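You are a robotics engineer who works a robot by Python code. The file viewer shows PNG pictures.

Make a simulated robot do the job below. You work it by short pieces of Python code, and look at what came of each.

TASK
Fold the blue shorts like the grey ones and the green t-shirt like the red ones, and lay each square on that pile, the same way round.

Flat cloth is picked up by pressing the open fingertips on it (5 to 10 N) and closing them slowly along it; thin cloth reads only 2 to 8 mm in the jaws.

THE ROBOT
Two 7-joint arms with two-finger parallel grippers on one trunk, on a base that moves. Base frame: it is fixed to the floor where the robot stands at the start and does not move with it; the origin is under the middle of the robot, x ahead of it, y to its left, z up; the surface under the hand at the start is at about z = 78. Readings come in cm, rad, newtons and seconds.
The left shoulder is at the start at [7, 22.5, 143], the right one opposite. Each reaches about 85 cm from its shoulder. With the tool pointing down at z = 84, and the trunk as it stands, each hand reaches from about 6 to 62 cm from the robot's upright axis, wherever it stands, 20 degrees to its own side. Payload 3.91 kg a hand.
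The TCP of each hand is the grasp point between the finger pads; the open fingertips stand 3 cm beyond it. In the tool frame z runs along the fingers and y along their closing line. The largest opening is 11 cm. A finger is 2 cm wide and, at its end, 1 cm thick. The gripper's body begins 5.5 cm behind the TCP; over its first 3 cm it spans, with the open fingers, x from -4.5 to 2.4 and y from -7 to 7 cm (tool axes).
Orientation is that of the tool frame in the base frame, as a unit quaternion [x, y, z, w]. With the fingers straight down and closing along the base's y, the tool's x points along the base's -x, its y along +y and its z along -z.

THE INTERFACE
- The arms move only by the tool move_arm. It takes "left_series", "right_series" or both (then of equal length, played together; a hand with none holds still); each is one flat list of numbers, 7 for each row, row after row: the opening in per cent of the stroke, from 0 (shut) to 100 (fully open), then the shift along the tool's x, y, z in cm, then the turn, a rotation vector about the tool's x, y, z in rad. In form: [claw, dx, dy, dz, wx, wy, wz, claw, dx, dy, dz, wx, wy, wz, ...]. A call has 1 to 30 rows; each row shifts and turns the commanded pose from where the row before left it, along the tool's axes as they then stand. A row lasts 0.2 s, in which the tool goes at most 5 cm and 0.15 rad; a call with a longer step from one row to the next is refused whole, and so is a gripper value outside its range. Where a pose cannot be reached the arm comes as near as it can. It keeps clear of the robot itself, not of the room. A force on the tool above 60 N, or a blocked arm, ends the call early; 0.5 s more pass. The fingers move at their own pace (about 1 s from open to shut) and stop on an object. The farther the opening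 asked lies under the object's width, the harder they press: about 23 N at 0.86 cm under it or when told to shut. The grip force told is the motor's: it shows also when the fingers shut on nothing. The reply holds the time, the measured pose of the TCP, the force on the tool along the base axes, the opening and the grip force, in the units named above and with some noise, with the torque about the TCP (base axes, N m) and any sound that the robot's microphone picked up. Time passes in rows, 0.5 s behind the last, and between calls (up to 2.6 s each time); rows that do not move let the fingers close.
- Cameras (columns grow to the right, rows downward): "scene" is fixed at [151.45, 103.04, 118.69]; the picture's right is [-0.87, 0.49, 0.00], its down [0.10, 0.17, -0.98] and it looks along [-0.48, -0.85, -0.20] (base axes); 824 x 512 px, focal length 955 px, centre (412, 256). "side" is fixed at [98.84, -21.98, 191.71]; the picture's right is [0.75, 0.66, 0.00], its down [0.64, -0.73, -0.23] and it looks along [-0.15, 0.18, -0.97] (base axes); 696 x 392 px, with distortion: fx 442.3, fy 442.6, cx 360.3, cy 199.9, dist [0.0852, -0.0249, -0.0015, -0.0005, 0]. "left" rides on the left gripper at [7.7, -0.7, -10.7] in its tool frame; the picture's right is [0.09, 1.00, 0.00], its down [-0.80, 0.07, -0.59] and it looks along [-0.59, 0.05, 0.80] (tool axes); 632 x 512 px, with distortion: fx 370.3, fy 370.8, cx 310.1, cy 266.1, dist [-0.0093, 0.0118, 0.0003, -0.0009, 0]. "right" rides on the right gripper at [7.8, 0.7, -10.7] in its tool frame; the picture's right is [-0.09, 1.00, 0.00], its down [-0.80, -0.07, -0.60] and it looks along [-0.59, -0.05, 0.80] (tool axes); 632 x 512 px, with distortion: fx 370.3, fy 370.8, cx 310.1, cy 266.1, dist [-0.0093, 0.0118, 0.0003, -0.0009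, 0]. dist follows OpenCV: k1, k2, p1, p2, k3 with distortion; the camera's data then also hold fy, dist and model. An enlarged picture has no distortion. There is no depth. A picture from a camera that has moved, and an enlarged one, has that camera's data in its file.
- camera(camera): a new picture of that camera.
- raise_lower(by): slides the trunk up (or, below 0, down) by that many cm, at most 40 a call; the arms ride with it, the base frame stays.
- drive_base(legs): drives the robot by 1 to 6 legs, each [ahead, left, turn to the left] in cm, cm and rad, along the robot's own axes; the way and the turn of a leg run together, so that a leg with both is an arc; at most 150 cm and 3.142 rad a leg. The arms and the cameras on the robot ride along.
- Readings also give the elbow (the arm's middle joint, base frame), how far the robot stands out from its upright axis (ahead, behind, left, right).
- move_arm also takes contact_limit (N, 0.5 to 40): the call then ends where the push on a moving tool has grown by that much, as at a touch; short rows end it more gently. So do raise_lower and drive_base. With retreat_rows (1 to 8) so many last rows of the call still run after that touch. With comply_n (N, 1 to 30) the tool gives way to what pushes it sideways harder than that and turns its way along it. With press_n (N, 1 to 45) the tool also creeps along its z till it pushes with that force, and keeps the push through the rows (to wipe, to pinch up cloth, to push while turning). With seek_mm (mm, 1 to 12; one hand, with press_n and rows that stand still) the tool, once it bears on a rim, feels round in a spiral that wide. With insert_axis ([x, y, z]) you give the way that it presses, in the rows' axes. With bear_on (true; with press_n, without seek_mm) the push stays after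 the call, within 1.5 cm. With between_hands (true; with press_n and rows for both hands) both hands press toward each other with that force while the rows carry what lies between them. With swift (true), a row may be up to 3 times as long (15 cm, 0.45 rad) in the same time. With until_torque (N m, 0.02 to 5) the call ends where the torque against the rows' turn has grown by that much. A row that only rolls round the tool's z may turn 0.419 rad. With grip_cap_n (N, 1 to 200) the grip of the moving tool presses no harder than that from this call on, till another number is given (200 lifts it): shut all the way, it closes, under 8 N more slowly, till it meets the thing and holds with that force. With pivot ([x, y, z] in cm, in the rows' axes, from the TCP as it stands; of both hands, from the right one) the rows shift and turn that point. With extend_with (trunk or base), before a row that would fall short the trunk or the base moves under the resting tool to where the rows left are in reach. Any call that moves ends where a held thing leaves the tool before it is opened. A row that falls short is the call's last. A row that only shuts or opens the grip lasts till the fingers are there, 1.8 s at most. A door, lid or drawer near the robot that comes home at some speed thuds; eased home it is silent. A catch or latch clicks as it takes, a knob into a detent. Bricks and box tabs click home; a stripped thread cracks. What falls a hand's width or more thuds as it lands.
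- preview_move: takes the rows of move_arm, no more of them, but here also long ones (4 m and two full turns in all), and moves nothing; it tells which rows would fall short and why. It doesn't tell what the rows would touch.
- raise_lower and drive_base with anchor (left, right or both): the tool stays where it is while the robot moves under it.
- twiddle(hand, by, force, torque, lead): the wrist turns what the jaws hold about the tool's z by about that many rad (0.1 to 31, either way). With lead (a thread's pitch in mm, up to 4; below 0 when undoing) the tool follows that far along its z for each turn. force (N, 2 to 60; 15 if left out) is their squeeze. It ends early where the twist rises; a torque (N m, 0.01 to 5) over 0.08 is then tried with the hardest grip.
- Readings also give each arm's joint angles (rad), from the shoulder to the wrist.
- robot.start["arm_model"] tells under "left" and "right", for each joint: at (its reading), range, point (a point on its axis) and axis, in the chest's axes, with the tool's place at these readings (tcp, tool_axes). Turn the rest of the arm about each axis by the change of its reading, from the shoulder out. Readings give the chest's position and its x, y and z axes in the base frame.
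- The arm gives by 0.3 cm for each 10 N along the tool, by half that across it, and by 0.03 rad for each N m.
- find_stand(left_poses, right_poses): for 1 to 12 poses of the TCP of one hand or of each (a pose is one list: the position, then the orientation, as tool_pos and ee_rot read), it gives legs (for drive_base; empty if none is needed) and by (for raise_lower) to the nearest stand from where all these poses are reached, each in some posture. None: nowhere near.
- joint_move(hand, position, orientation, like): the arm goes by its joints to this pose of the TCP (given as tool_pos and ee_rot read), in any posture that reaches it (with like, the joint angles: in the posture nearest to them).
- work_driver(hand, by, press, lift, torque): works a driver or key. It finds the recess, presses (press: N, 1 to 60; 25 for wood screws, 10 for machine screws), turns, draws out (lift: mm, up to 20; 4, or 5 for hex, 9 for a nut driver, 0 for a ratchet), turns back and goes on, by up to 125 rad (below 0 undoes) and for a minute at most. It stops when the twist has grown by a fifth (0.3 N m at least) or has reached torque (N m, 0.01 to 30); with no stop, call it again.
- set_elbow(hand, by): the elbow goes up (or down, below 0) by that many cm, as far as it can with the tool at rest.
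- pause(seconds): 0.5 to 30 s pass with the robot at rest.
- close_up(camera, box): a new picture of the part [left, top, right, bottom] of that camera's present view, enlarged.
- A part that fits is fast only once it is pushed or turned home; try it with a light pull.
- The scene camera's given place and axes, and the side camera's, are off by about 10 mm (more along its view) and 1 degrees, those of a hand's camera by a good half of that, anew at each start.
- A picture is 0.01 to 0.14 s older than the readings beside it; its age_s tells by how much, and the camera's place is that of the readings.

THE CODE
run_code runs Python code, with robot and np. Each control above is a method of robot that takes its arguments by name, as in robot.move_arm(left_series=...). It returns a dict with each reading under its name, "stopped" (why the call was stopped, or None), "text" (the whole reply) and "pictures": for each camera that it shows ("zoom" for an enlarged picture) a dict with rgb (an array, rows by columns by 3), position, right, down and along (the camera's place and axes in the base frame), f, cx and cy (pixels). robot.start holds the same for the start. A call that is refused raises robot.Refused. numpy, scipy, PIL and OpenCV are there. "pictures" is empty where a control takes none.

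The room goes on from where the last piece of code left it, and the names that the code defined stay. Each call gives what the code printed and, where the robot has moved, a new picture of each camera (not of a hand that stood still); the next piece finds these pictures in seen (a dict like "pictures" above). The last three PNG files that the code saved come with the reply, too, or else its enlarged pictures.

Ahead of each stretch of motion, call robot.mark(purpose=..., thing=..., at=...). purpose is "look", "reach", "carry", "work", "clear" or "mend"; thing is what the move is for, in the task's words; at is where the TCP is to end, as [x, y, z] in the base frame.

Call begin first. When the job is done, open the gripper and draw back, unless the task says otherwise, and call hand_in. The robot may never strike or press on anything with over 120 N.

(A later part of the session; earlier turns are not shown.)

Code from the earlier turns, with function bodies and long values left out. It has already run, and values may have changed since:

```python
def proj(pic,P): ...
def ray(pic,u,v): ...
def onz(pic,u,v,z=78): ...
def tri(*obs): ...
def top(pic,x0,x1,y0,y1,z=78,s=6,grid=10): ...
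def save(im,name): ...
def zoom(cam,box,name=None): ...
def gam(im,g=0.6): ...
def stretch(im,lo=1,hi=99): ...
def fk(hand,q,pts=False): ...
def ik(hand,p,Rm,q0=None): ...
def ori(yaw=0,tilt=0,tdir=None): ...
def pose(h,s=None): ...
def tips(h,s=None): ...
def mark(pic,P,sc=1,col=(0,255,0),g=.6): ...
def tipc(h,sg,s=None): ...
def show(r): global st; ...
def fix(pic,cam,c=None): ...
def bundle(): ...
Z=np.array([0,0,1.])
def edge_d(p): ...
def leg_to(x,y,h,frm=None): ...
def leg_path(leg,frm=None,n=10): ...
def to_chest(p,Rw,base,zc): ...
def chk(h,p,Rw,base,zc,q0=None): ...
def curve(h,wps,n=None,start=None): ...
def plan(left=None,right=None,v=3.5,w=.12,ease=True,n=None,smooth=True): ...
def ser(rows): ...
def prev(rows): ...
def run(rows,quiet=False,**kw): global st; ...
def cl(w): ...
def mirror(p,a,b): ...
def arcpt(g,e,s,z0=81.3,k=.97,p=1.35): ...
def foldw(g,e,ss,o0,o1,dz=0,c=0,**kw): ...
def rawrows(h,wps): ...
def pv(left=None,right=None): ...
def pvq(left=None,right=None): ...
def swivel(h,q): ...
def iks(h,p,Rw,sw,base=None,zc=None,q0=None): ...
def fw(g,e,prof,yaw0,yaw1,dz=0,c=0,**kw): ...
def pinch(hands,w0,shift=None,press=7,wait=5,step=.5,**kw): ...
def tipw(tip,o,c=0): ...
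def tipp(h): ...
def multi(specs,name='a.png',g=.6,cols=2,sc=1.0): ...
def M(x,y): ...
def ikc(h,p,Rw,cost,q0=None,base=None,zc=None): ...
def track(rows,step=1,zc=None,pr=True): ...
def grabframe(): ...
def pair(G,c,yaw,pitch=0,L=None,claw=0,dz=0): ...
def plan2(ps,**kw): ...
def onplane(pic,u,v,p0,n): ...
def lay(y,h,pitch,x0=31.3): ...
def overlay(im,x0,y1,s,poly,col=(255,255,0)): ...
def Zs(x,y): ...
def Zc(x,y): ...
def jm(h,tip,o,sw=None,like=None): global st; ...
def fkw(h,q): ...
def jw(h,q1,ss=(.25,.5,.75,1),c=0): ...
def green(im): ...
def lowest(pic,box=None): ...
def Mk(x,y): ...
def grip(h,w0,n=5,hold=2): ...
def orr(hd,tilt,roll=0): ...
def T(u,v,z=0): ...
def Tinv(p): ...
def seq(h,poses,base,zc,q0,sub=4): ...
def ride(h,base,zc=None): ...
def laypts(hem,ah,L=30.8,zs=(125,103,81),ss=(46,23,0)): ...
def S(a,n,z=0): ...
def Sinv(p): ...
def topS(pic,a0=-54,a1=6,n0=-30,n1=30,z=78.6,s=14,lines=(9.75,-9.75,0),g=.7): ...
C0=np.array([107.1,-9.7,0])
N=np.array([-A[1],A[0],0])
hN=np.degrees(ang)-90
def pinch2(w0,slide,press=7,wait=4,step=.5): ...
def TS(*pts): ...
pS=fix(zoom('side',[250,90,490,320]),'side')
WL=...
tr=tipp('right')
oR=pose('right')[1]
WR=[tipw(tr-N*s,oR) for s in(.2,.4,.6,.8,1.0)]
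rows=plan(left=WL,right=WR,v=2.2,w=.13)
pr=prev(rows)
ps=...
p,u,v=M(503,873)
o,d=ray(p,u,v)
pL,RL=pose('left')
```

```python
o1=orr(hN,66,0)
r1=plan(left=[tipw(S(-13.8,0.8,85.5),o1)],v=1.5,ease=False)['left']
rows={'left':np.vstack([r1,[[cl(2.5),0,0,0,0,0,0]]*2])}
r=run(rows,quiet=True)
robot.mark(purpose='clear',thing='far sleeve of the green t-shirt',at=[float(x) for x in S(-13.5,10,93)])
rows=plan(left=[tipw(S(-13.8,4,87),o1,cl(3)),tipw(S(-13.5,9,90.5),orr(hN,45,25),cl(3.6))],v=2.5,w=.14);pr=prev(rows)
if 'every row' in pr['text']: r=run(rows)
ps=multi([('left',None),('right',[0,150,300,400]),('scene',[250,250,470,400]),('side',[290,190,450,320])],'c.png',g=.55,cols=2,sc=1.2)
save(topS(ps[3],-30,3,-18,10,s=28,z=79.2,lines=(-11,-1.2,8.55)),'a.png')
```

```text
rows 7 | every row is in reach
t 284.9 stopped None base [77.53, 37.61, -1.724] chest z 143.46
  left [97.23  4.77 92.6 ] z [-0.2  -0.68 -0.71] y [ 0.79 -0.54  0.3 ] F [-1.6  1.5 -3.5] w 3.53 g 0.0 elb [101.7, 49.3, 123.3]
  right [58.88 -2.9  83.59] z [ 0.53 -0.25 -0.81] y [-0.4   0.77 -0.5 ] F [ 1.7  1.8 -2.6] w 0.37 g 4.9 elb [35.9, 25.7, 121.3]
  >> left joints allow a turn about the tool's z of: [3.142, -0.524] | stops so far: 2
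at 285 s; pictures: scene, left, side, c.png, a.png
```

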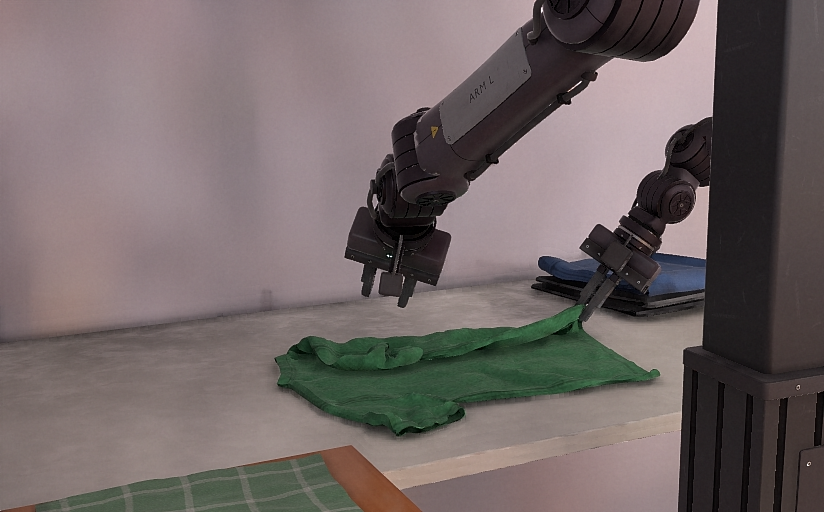

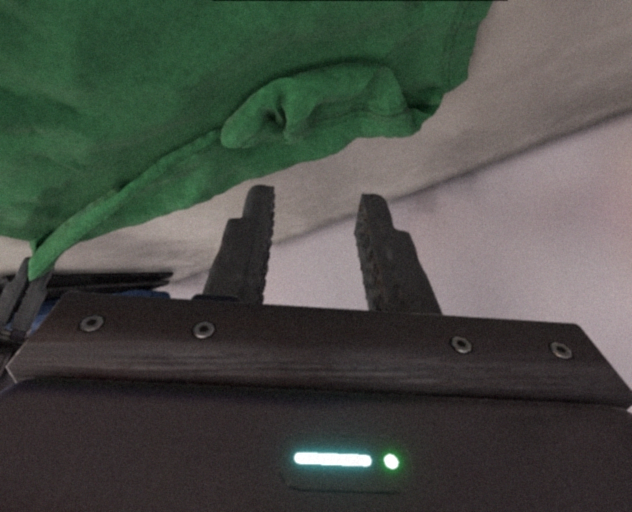

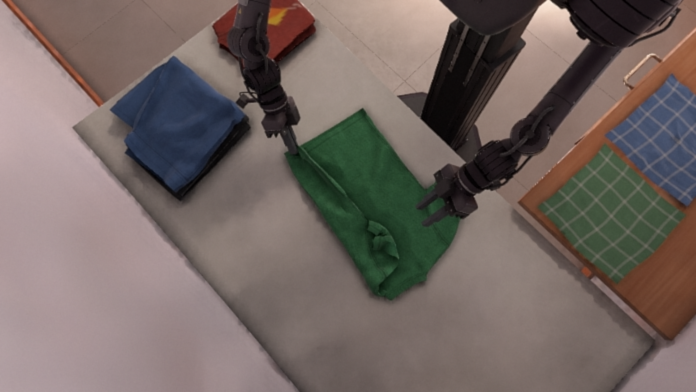

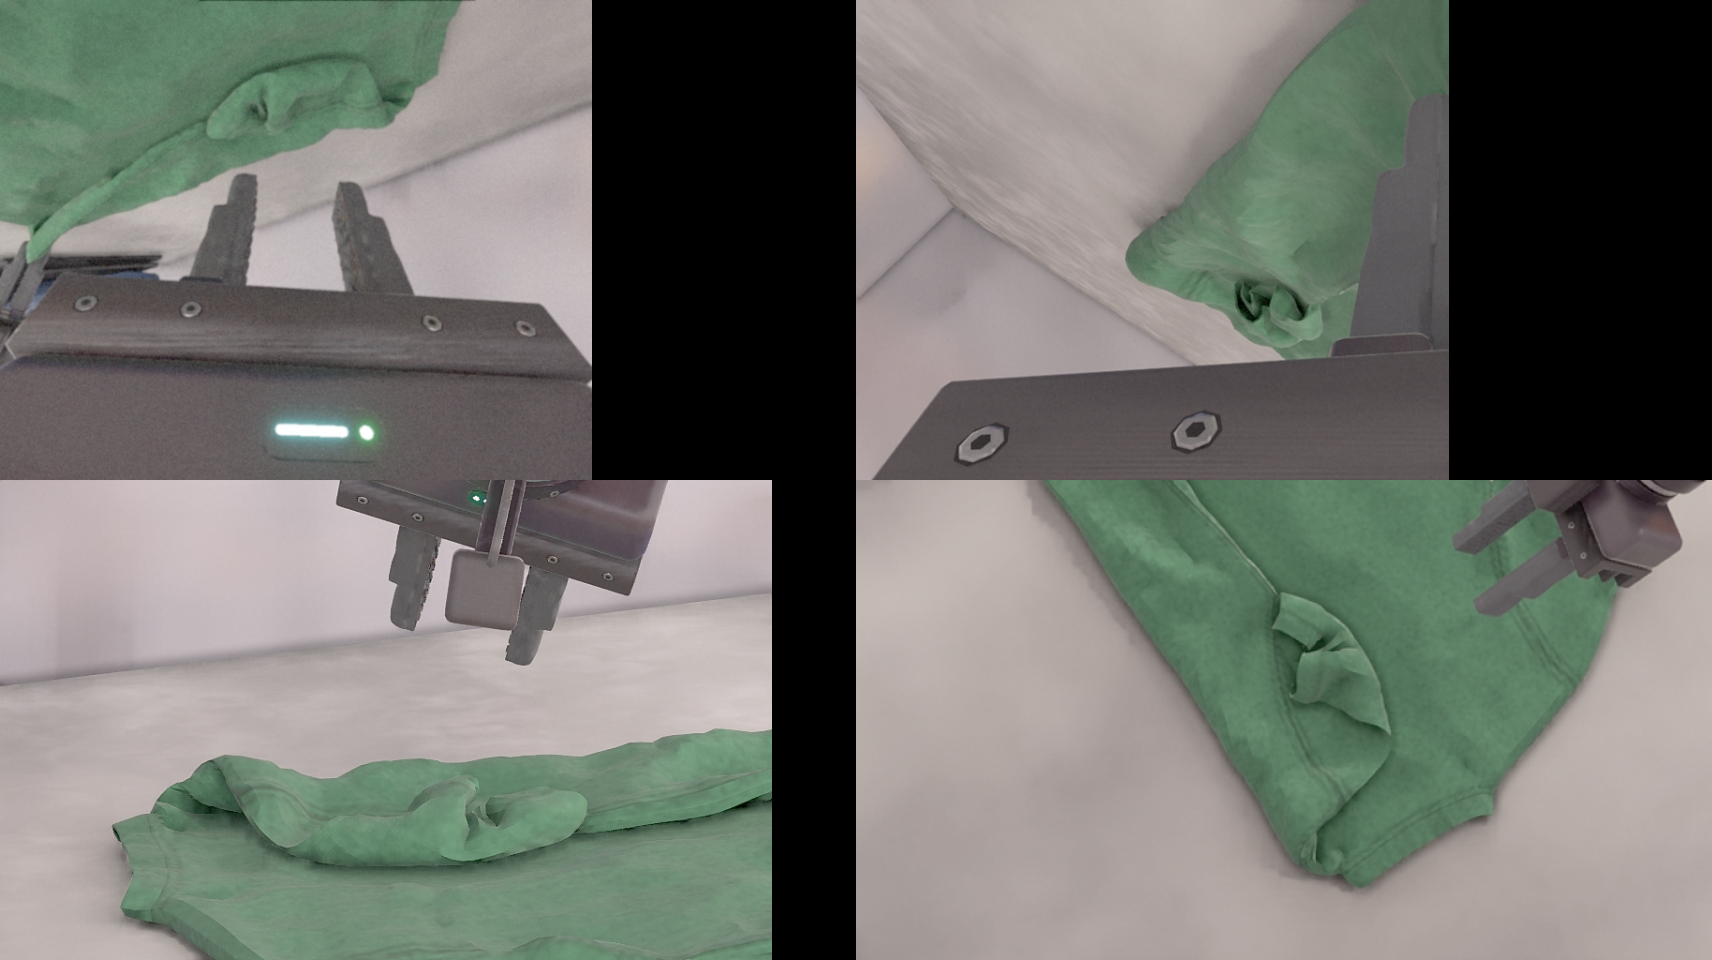

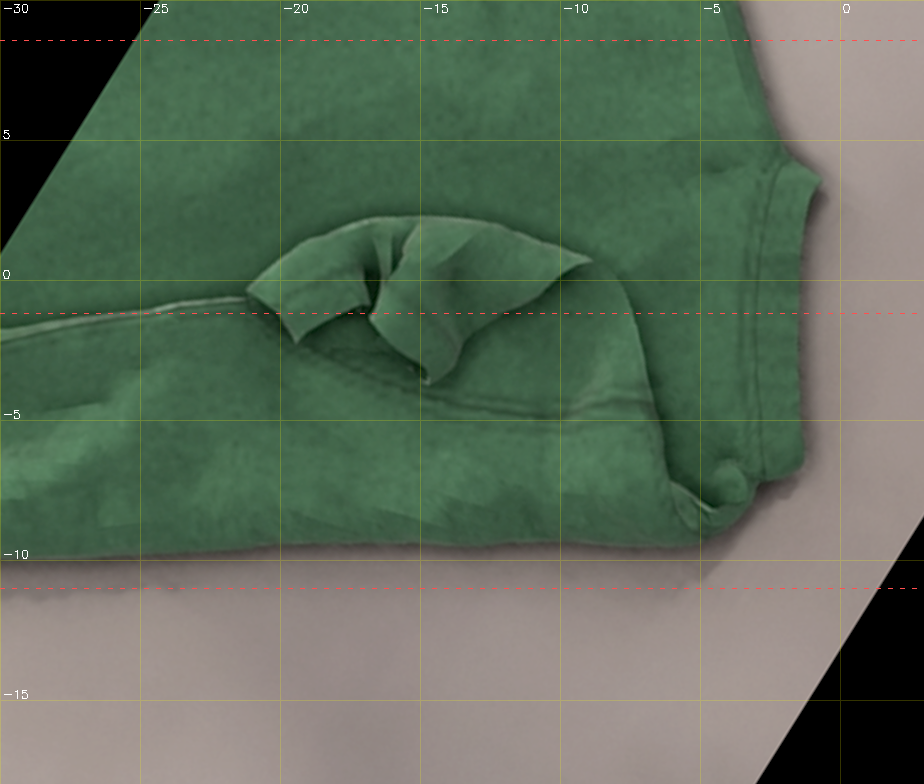

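```python
robot.mark(purpose='mend',thing='far sleeve of the green t-shirt',at=[float(x) for x in S(-13.6,-8,81.9)])
oS=orr(hN,-8,90)
rows=plan(left=[tipw(S(-13.6,1,88),orr(hN,15,62),cl(1.5)),tipw(S(-13.6,-5.0,83),orr(hN,-6,88),cl(.3)),tipw(S(-13.6,-5.4,80.8),oS,cl(.3))],v=3,w=.14);pr=prev(rows);track(rows,2)
if 'every row' in pr['text']:
    r=run(rows,quiet=True)
    r=run(plan(left=[tipw(S(-13.6,-5.5,79.0),oS,cl(.3)),tipw(S(-13.6,-6.3,78.9),oS,cl(.3)),tipw(S(-13.6,-8.4,78.9),oS,cl(.3))],v=.8,ease=False))
print(Sinv(tipp('left')),tipp('left'))
ps=multi([('left',None),('right',[0,150,300,400]),('scene',[250,250,470,400]),('side',[290,190,450,320])],'c.png',g=.55,cols=2,sc=1.2)
save(np.hstack([topS(p,-30,3,-18,10,s=26,z=79.2,lines=(-11,-1.2,8.55)) for p in(ps[3],ps[0])]),'a.png')
```

```text
rows 13 | every row is in reach
left q4 [2.02 2.01 1.94 1.81 1.57 1.25 0.99] 
  q5 [-0.29 -0.34 -0.43 -0.53 -0.71 -0.75 -0.7 ] 
  q6 [-0.41 -0.69 -0.94 -1.17 -1.34 -1.41 -1.35] 
  q7 [-0.46 -0.52 -0.56 -0.62 -0.76 -0.89 -0.98] 
  elbF [-15. -11.  -6.  -1.   6.  13.  17.] elbL [23. 26. 28. 28. 26. 26. 26.] err 0.0 min elbow z 113.6
t 290.5 stopped None base [77.53, 37.61, -1.724] chest z 143.46
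  left [ 91.56 -14.39  81.85] z [ 0.04  0.14 -0.99] y [-0.28 -0.95 -0.14] F [-0.5  1.2  0.3] w 0.19 g 0.1 elb [100.4, 12.6, 117.2]
  right [58.88 -2.9  83.58] z [ 0.53 -0.25 -0.81] y [-0.4   0.77 -0.5 ] F [ 0.7  1.3 -1.9] w 0.37 g 5.3 elb [35.8, 25.8, 121.3]
  >> left joints allow a turn about the tool's z of: [3.84, -3.665] | stops so far: 2
[-13.6   -8.44] [ 91.68 -13.98  78.88]
at 290 s; pictures: scene, left, side, c.png, a.png
```

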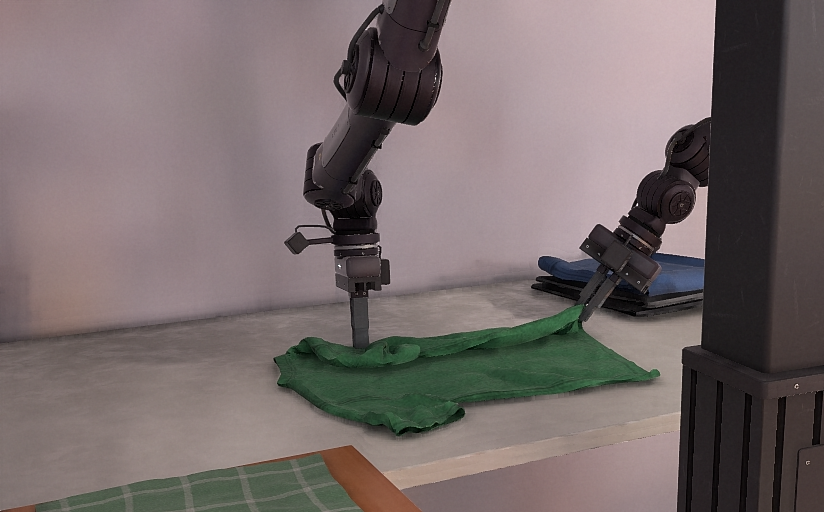

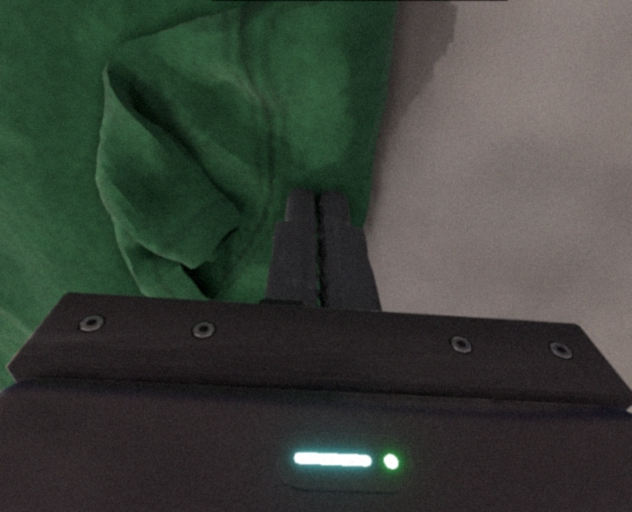

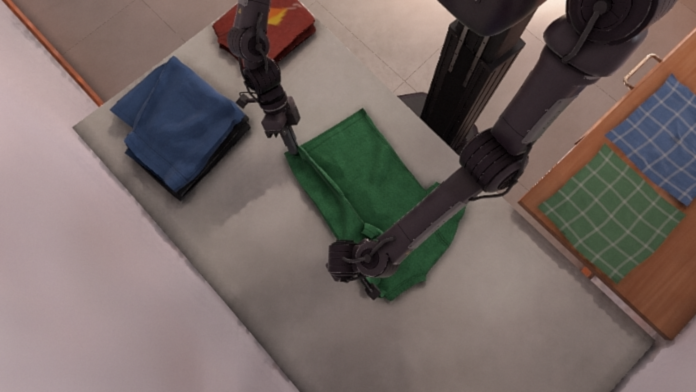

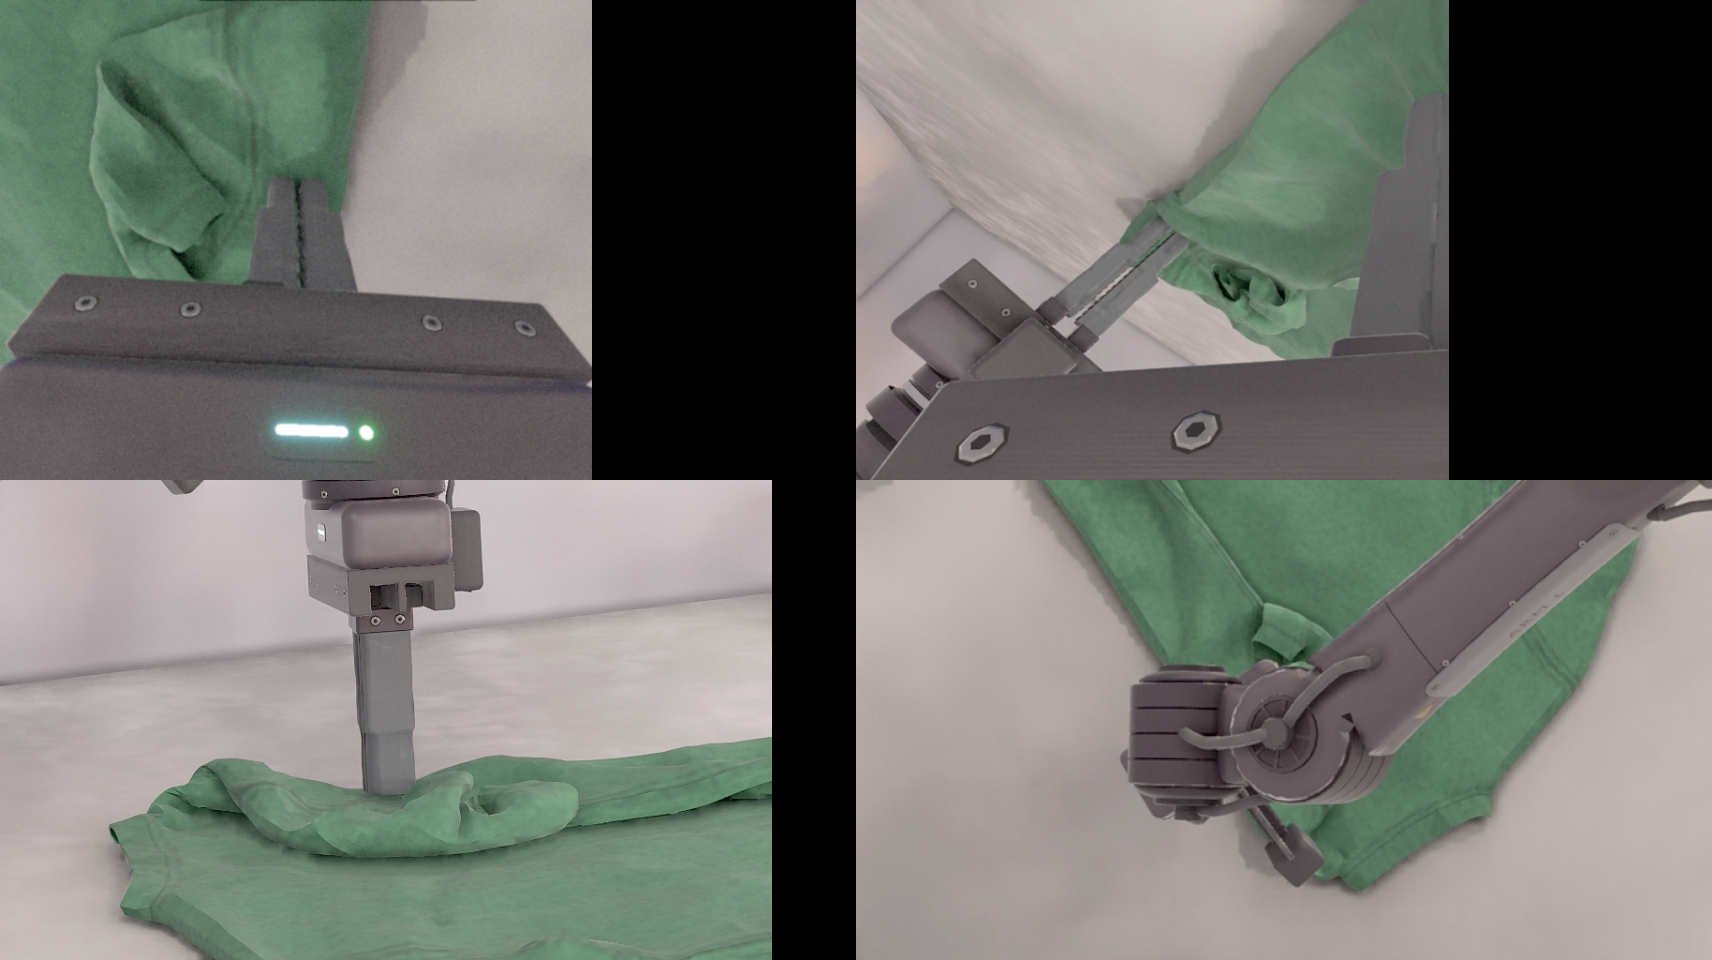

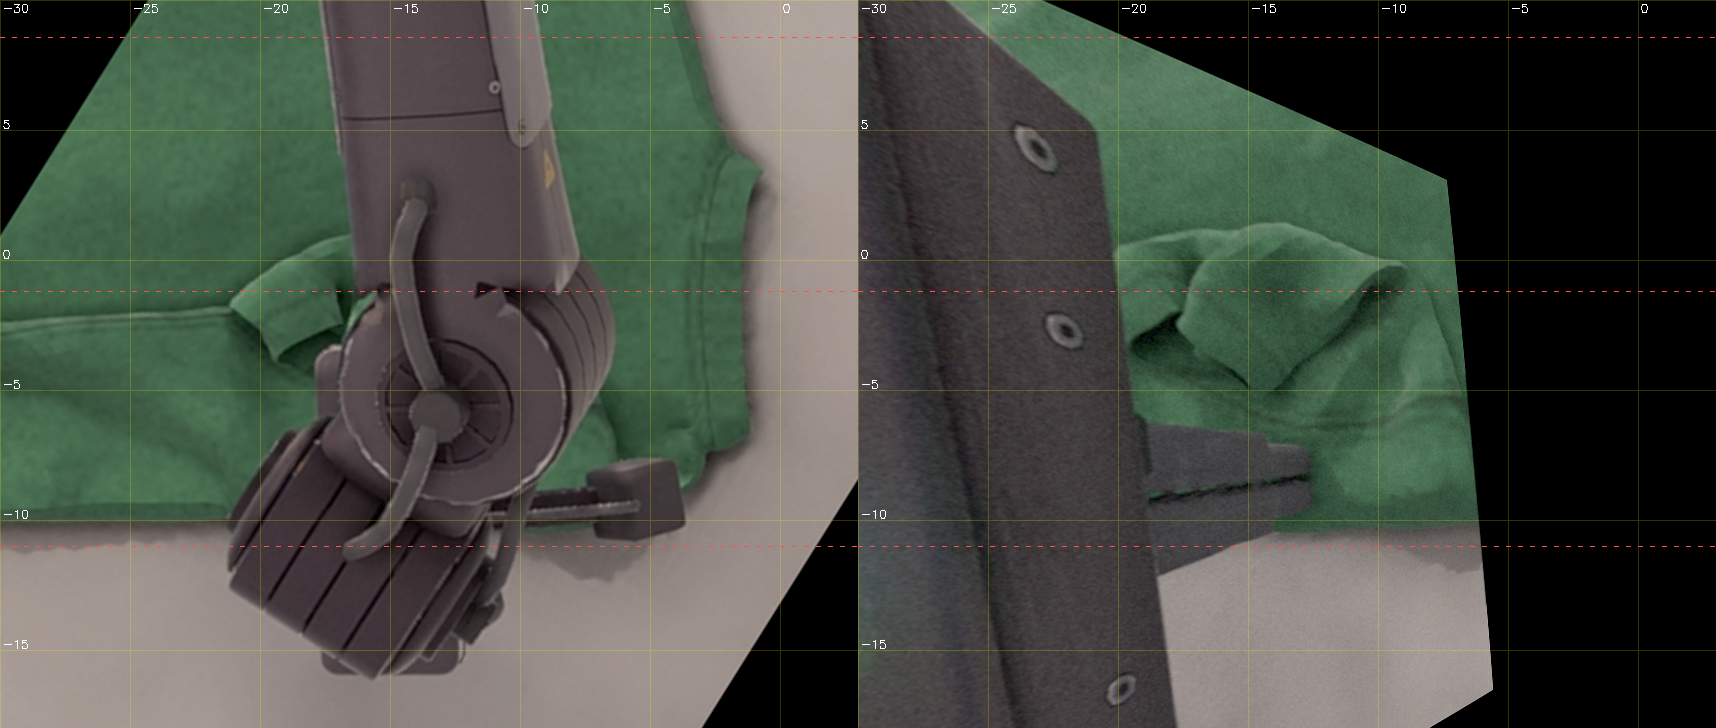

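```python
Pf=S(-13.6,-9.05,78.3)
def spreadpose(w,yaw):
    o=orr(hN+yaw,-np.degrees(np.arcsin(min(.17,.65/(w+1)))),90)
    return Pf-o.apply([0,w/2+.5,3]),o
def torows(h,ps_,claws):
    p,R=pose(h);out=[]
    for (p1,R1),c in zip(ps_,claws):
        out.append([c,*R.inv().apply(p1-p),*(R.inv()*R1).as_rotvec()]);p,R=p1,R1
    return np.array(out)
ws=[.3,.3]+list(np.linspace(1,10.9,14))+[10.9]
P_=[spreadpose(w,min(8,2*w)) for w in ws];cs=[cl(w) for w in ws[1:]]+[cl(10.9)];cs[0]=cl(.3)
rows={'left':torows('left',P_,cs)};pr=prev(rows)
if 'every row' in pr['text']: r=run(rows)
print(Sinv(tipp('left')),tipp('left'))
ps=multi([('left',None),('right',[0,150,300,400]),('scene',[250,250,470,400]),('side',[290,190,450,320])],'c.png',g=.55,cols=2,sc=1.2)
save(np.hstack([topS(p,-30,3,-18,10,s=26,z=79.2,lines=(-11,-1.2,8.55)) for p in(ps[3],ps[0])]),'a.png')
```

```text
rows 17 | every row is in reach
t 294.3 stopped None base [77.53, 37.6, -1.724] chest z 143.46
  left [92.33 -8.92 81.75] z [ 0.01  0.05 -1.  ] y [-0.15 -0.99 -0.05] F [ 0.3 -1.9  0.6] w 10.85 g 0.8 elb [103.1, 20.5, 114.5]
  right [58.87 -2.91 83.59] z [ 0.53 -0.25 -0.81] y [-0.4   0.77 -0.5 ] F [ 1.7  1.7 -1.2] w 0.37 g 4.4 elb [35.8, 25.8, 121.3]
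  >> left joints allow a turn about the tool's z of: [4.014, -2.618] | stops so far: 2
[-14.41  -3.25] [92.36 -8.77 78.75]
at 295 s; pictures: scene, left, side, c.png, a.png
```

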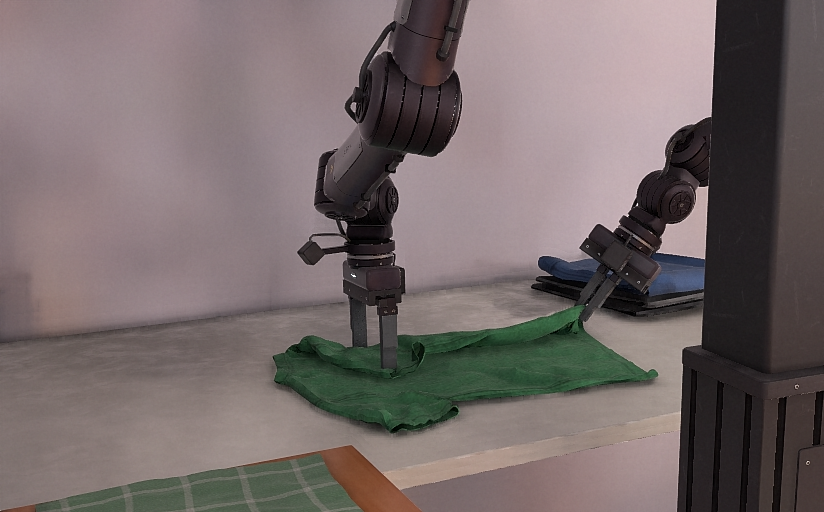

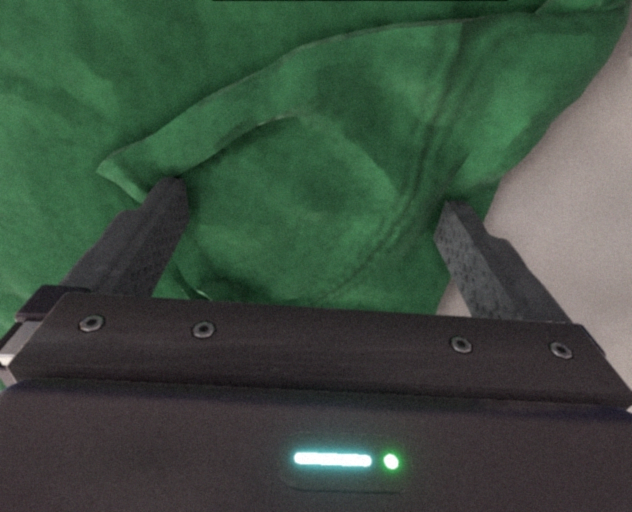

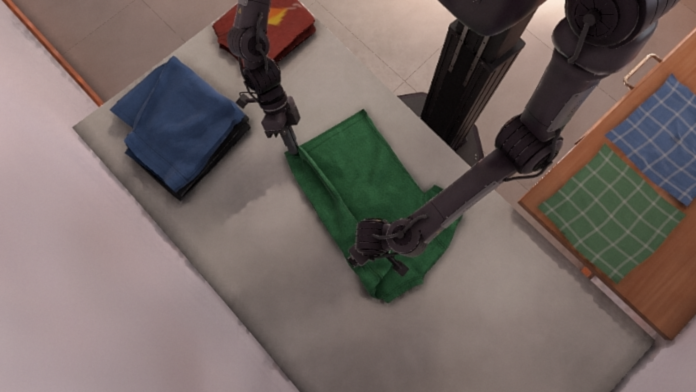

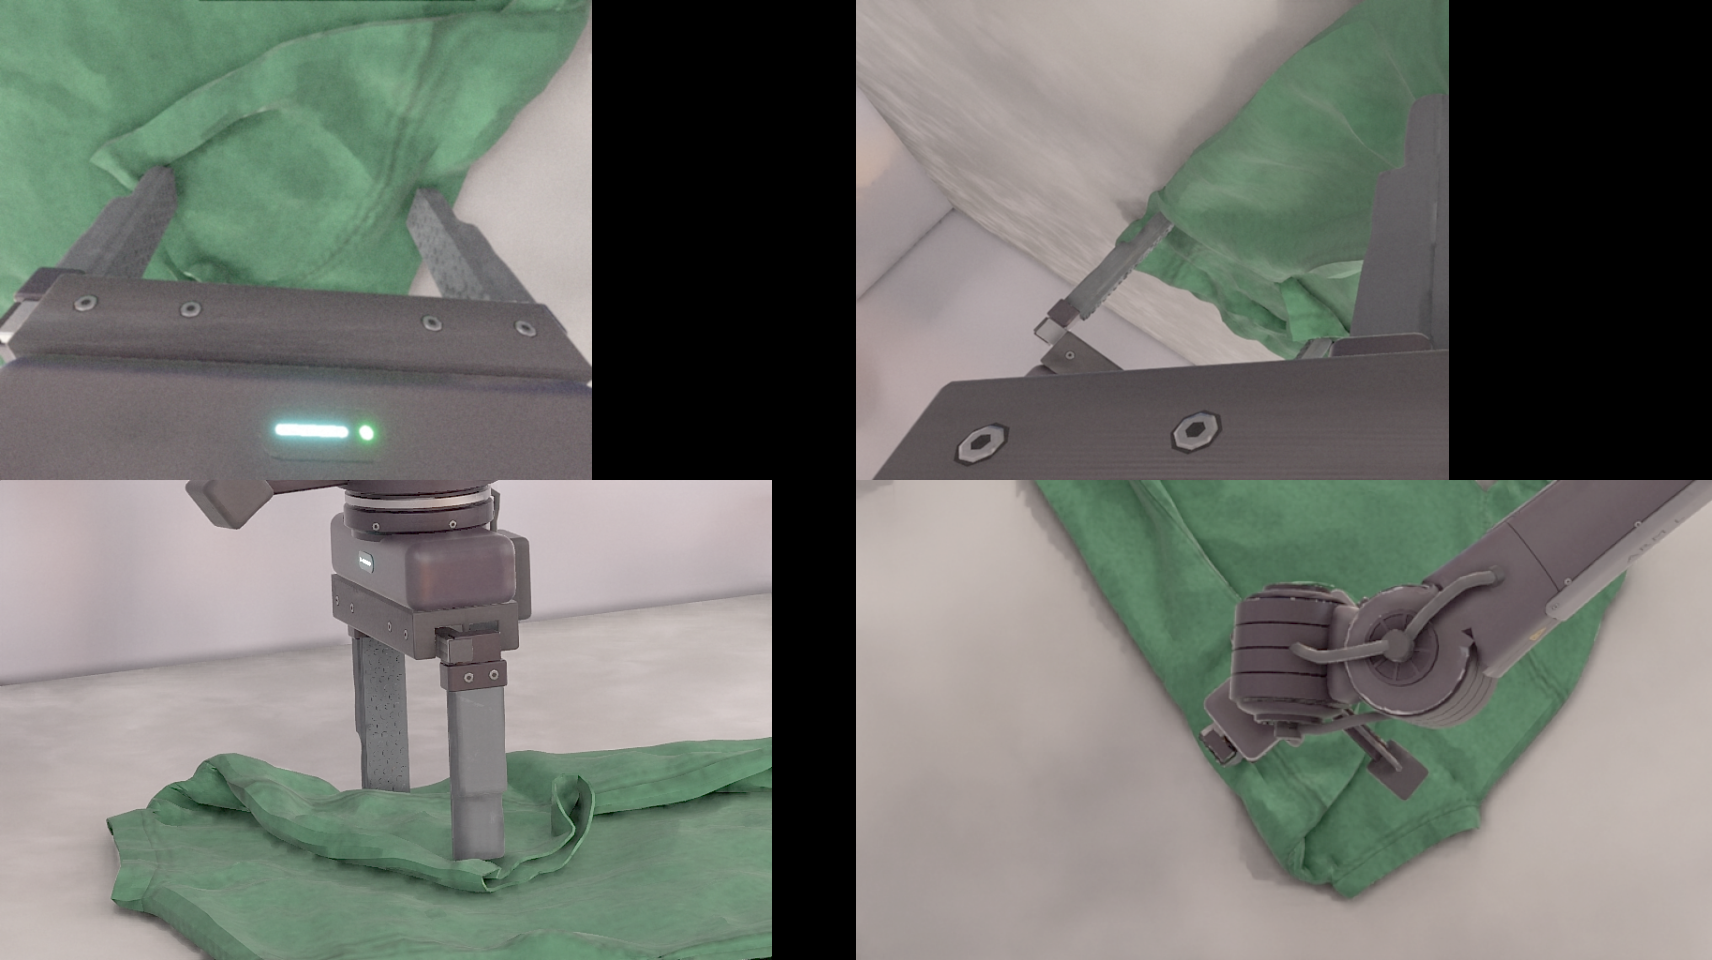

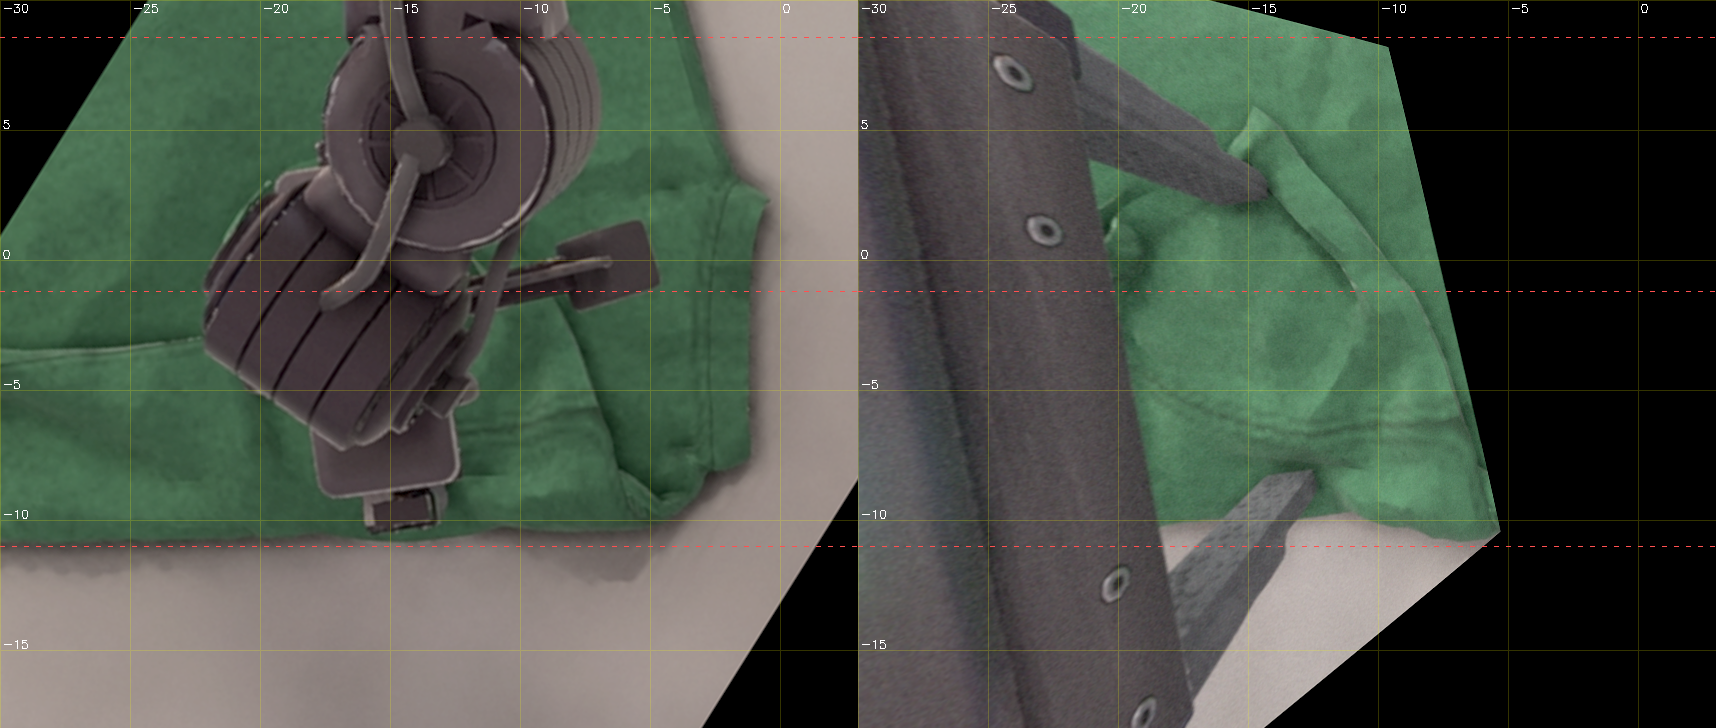

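```python
pS=fix(zoom('side',[250,90,490,320]),'side');save(topS(pS,-54,4,-18,28,s=20,lines=()),'a.png')
```

```text
at 295 s; pictures: a.png
```

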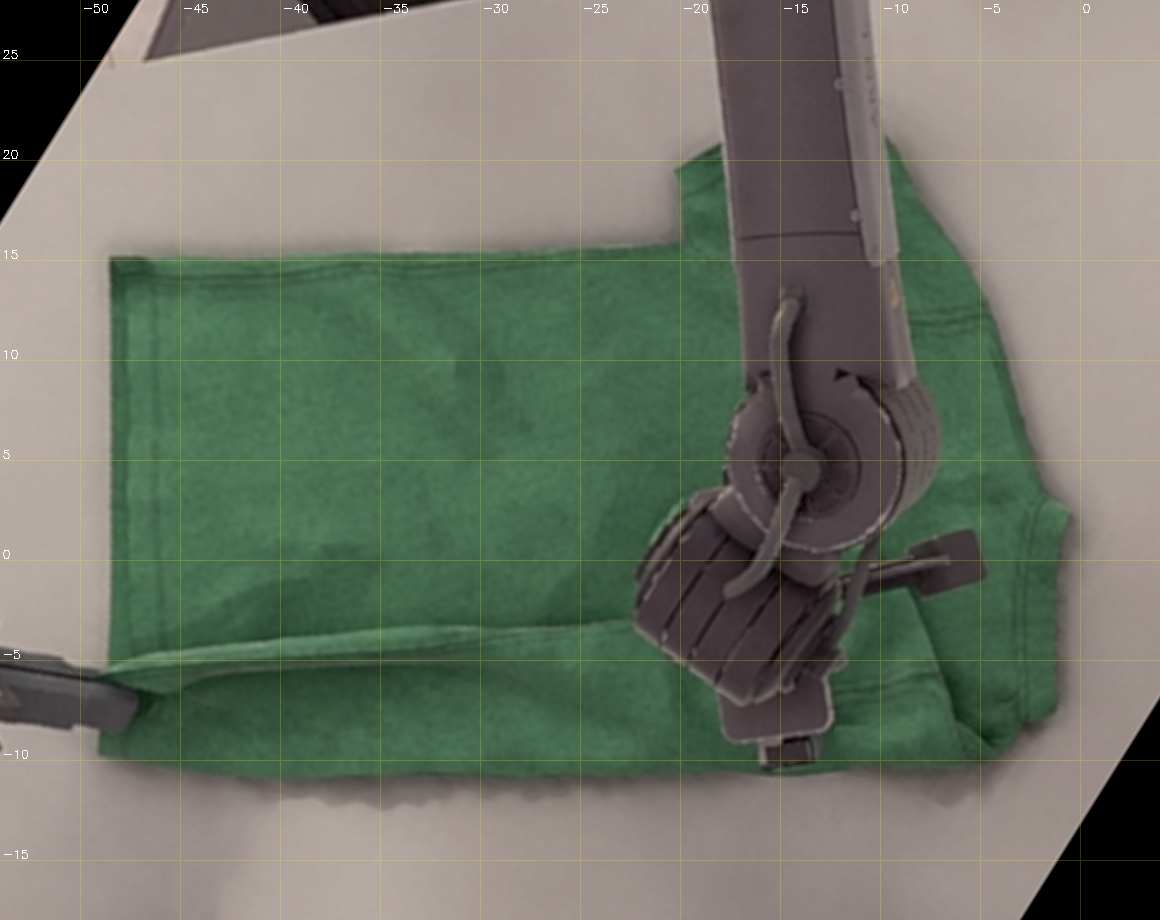

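```python
t0=tipp('left');o0=pose('left')[1]
rows=plan(left=[tipw(t0+2.2*Z+.3*N,o0,cl(10.9)),tipw(S(-11.5,-3.2,82.6),orr(hN+3,0,90),cl(4)),tipw(S(-9.6,-3.8,82),orr(hN,0,90),cl(.3))],v=1.2,ease=False)
r=run(rows)
ps=multi([('left',None),('right',[0,150,300,400]),('scene',[250,250,470,400]),('side',[290,190,450,320])],'c.png',g=.55,cols=2,sc=1.2)
save(np.hstack([topS(p,-30,3,-18,10,s=26,z=79.2,lines=(-12,-2.3,7.5)) for p in(ps[3],ps[0])]),'a.png')
```

```text
t 296.6 stopped None base [77.53, 37.6, -1.724] chest z 143.47
  left [ 96.92 -10.55  84.9 ] z [-0.01  0.   -1.  ] y [-0.28 -0.96 -0.  ] F [-1.9 -1.6 -0.7] w 0.19 g 0.0 elb [104.7, 21.2, 114.6]
  right [58.9 -2.9 83.6] z [ 0.53 -0.25 -0.81] y [-0.4   0.77 -0.5 ] F [ 1.6  2.  -2.3] w 0.37 g 4.6 elb [35.8, 25.8, 121.3]
  >> left joints allow a turn about the tool's z of: [3.84, -3.142] | stops so far: 2
at 297 s; pictures: scene, left, side, c.png, a.png
```

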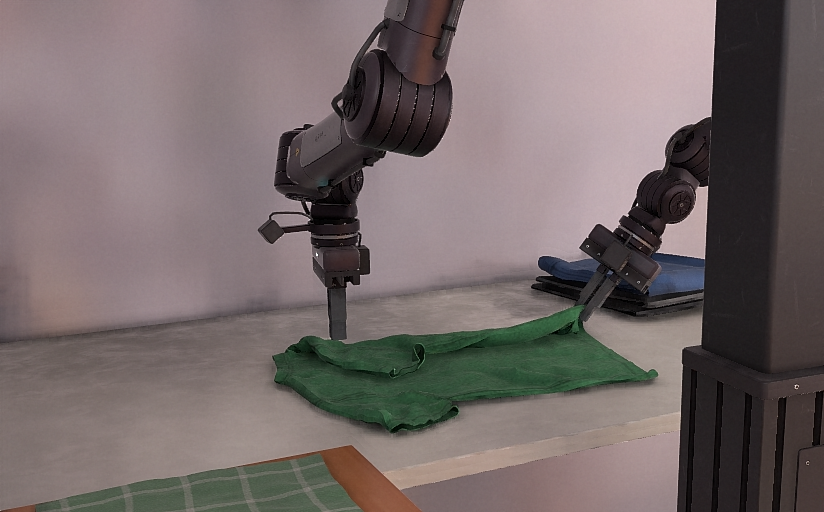

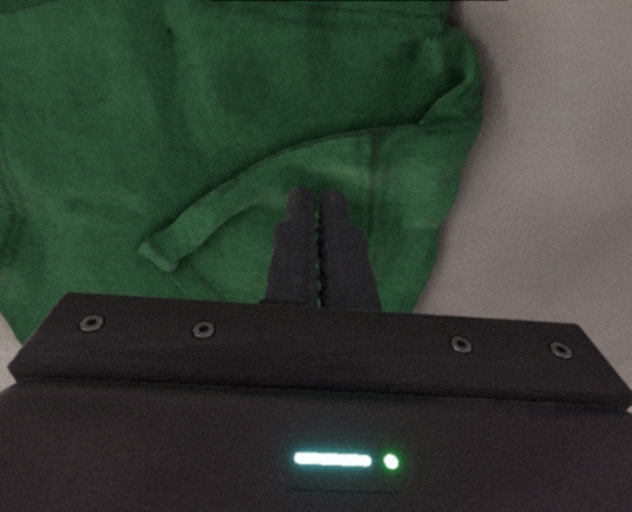

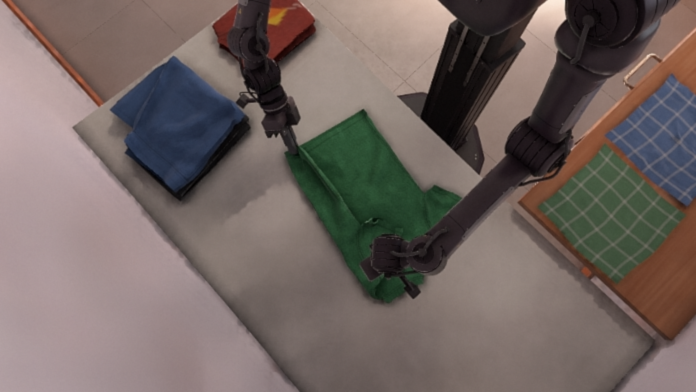

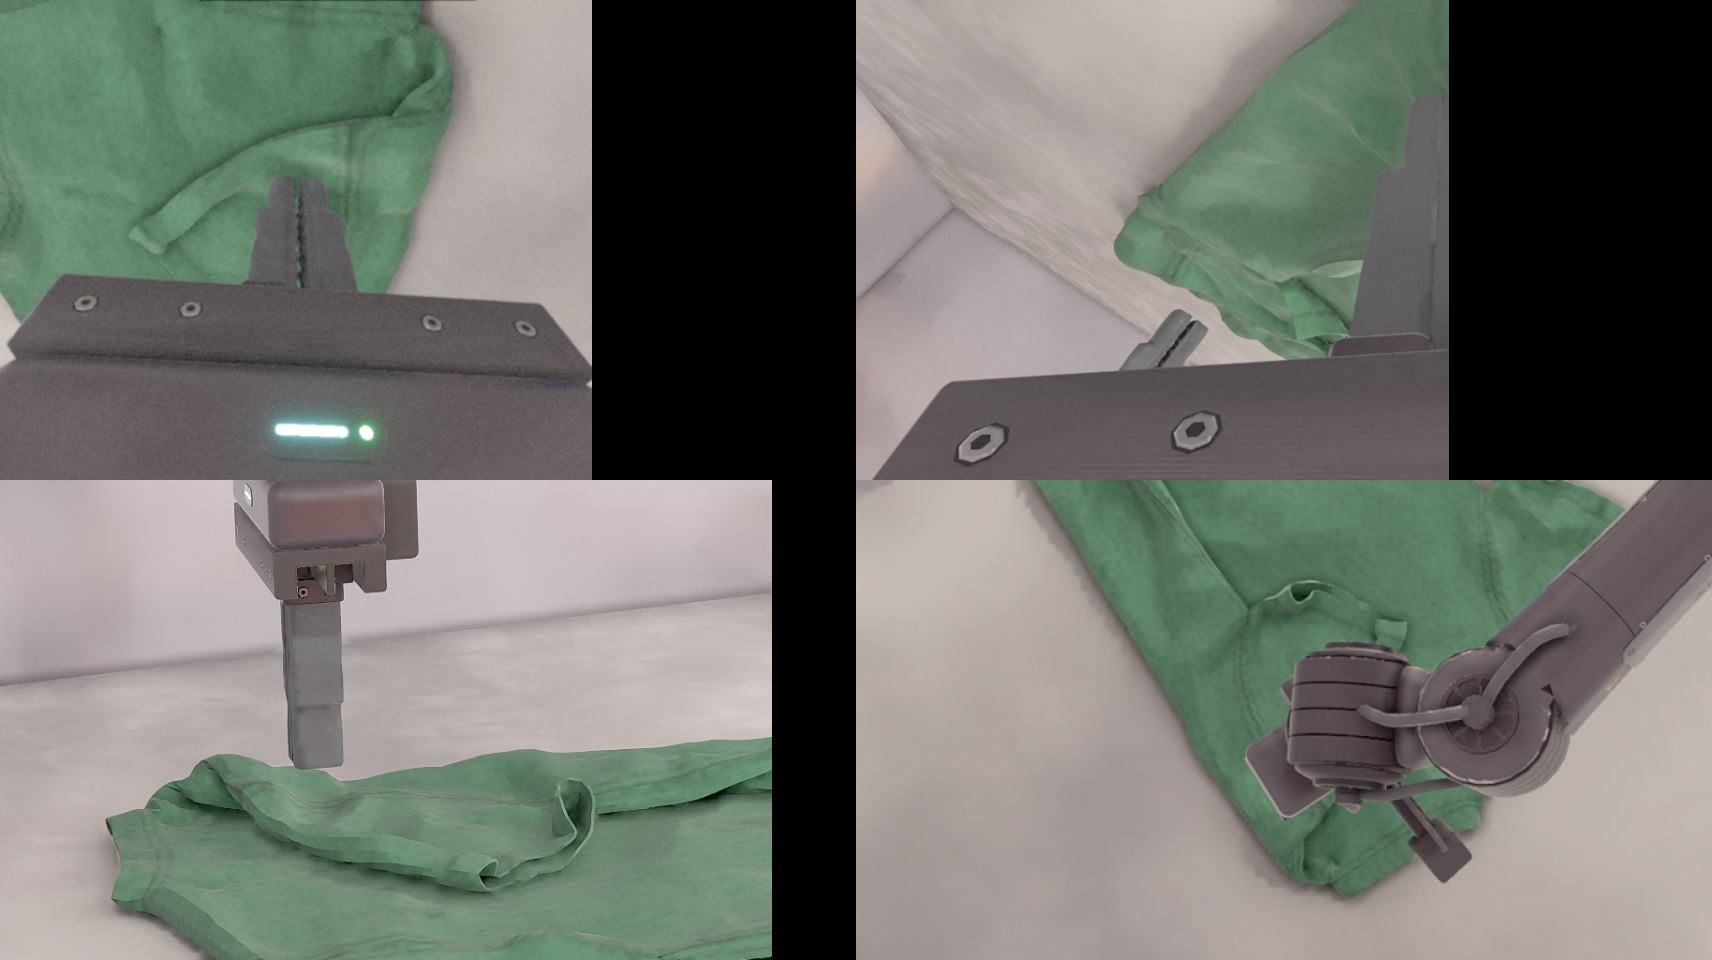

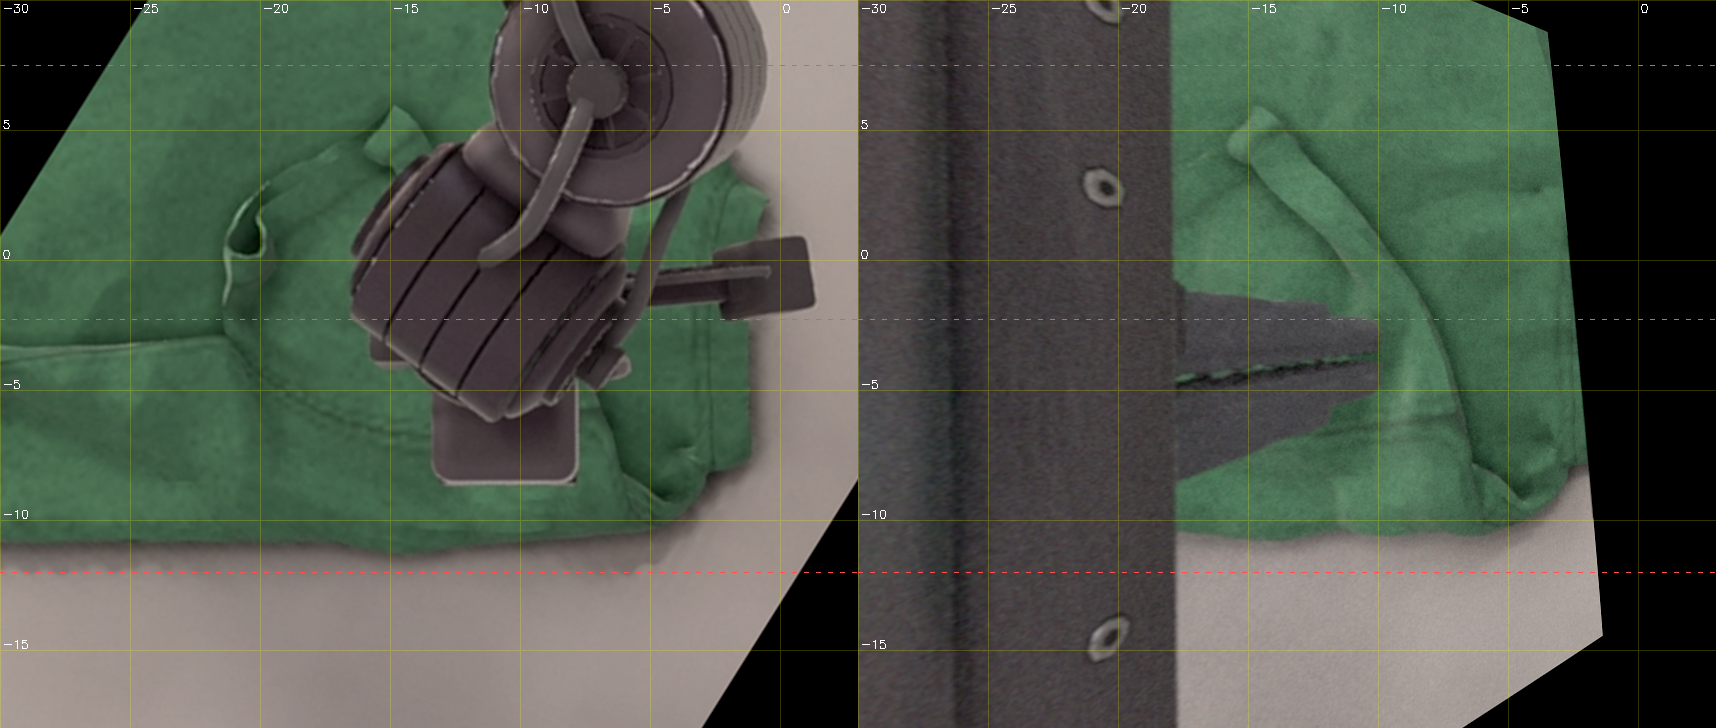

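```python
o0=orr(hN,0,90)
r=run(plan(left=[tipw(S(-9.4,-4.4,79.1),o0,cl(.3)),tipw(S(-9.2,-5.4,78.8),o0,cl(.3)),tipw(S(-8.4,-9.8,78.8),o0,cl(.3)),tipw(S(-8.4,-10.1,80),o0,cl(.3)),tipw(S(-8.6,-9,83),orr(hN,5,90),cl(.3))],v=1.0,ease=False))
ps=multi([('left',None),('right',[0,150,300,400]),('scene',[250,250,470,400]),('side',[290,190,450,320])],'c.png',g=.55,cols=2,sc=1.2)
save(np.hstack([topS(p,-30,3,-18,10,s=26,z=79.2,lines=(-12,-2.3,7.5)) for p in(ps[3],ps[0])]),'a.png')
```

```text
t 299.9 stopped None base [77.53, 37.61, -1.724] chest z 143.47
  left [ 96.33 -15.63  86.  ] z [-0.02 -0.08 -1.  ] y [-0.28 -0.96  0.08] F [-1.1  0.2 -0.4] w 0.19 g 0.0 elb [105.0, 17.9, 115.6]
  right [58.91 -2.87 83.6 ] z [ 0.53 -0.25 -0.81] y [-0.4   0.77 -0.5 ] F [ 0.7  2.  -2.3] w 0.37 g 4.1 elb [35.8, 25.8, 121.3]
  >> left joints allow a turn about the tool's z of: [3.84, -2.793] | stops so far: 2
at 300 s; pictures: scene, left, side, c.png, a.png
```

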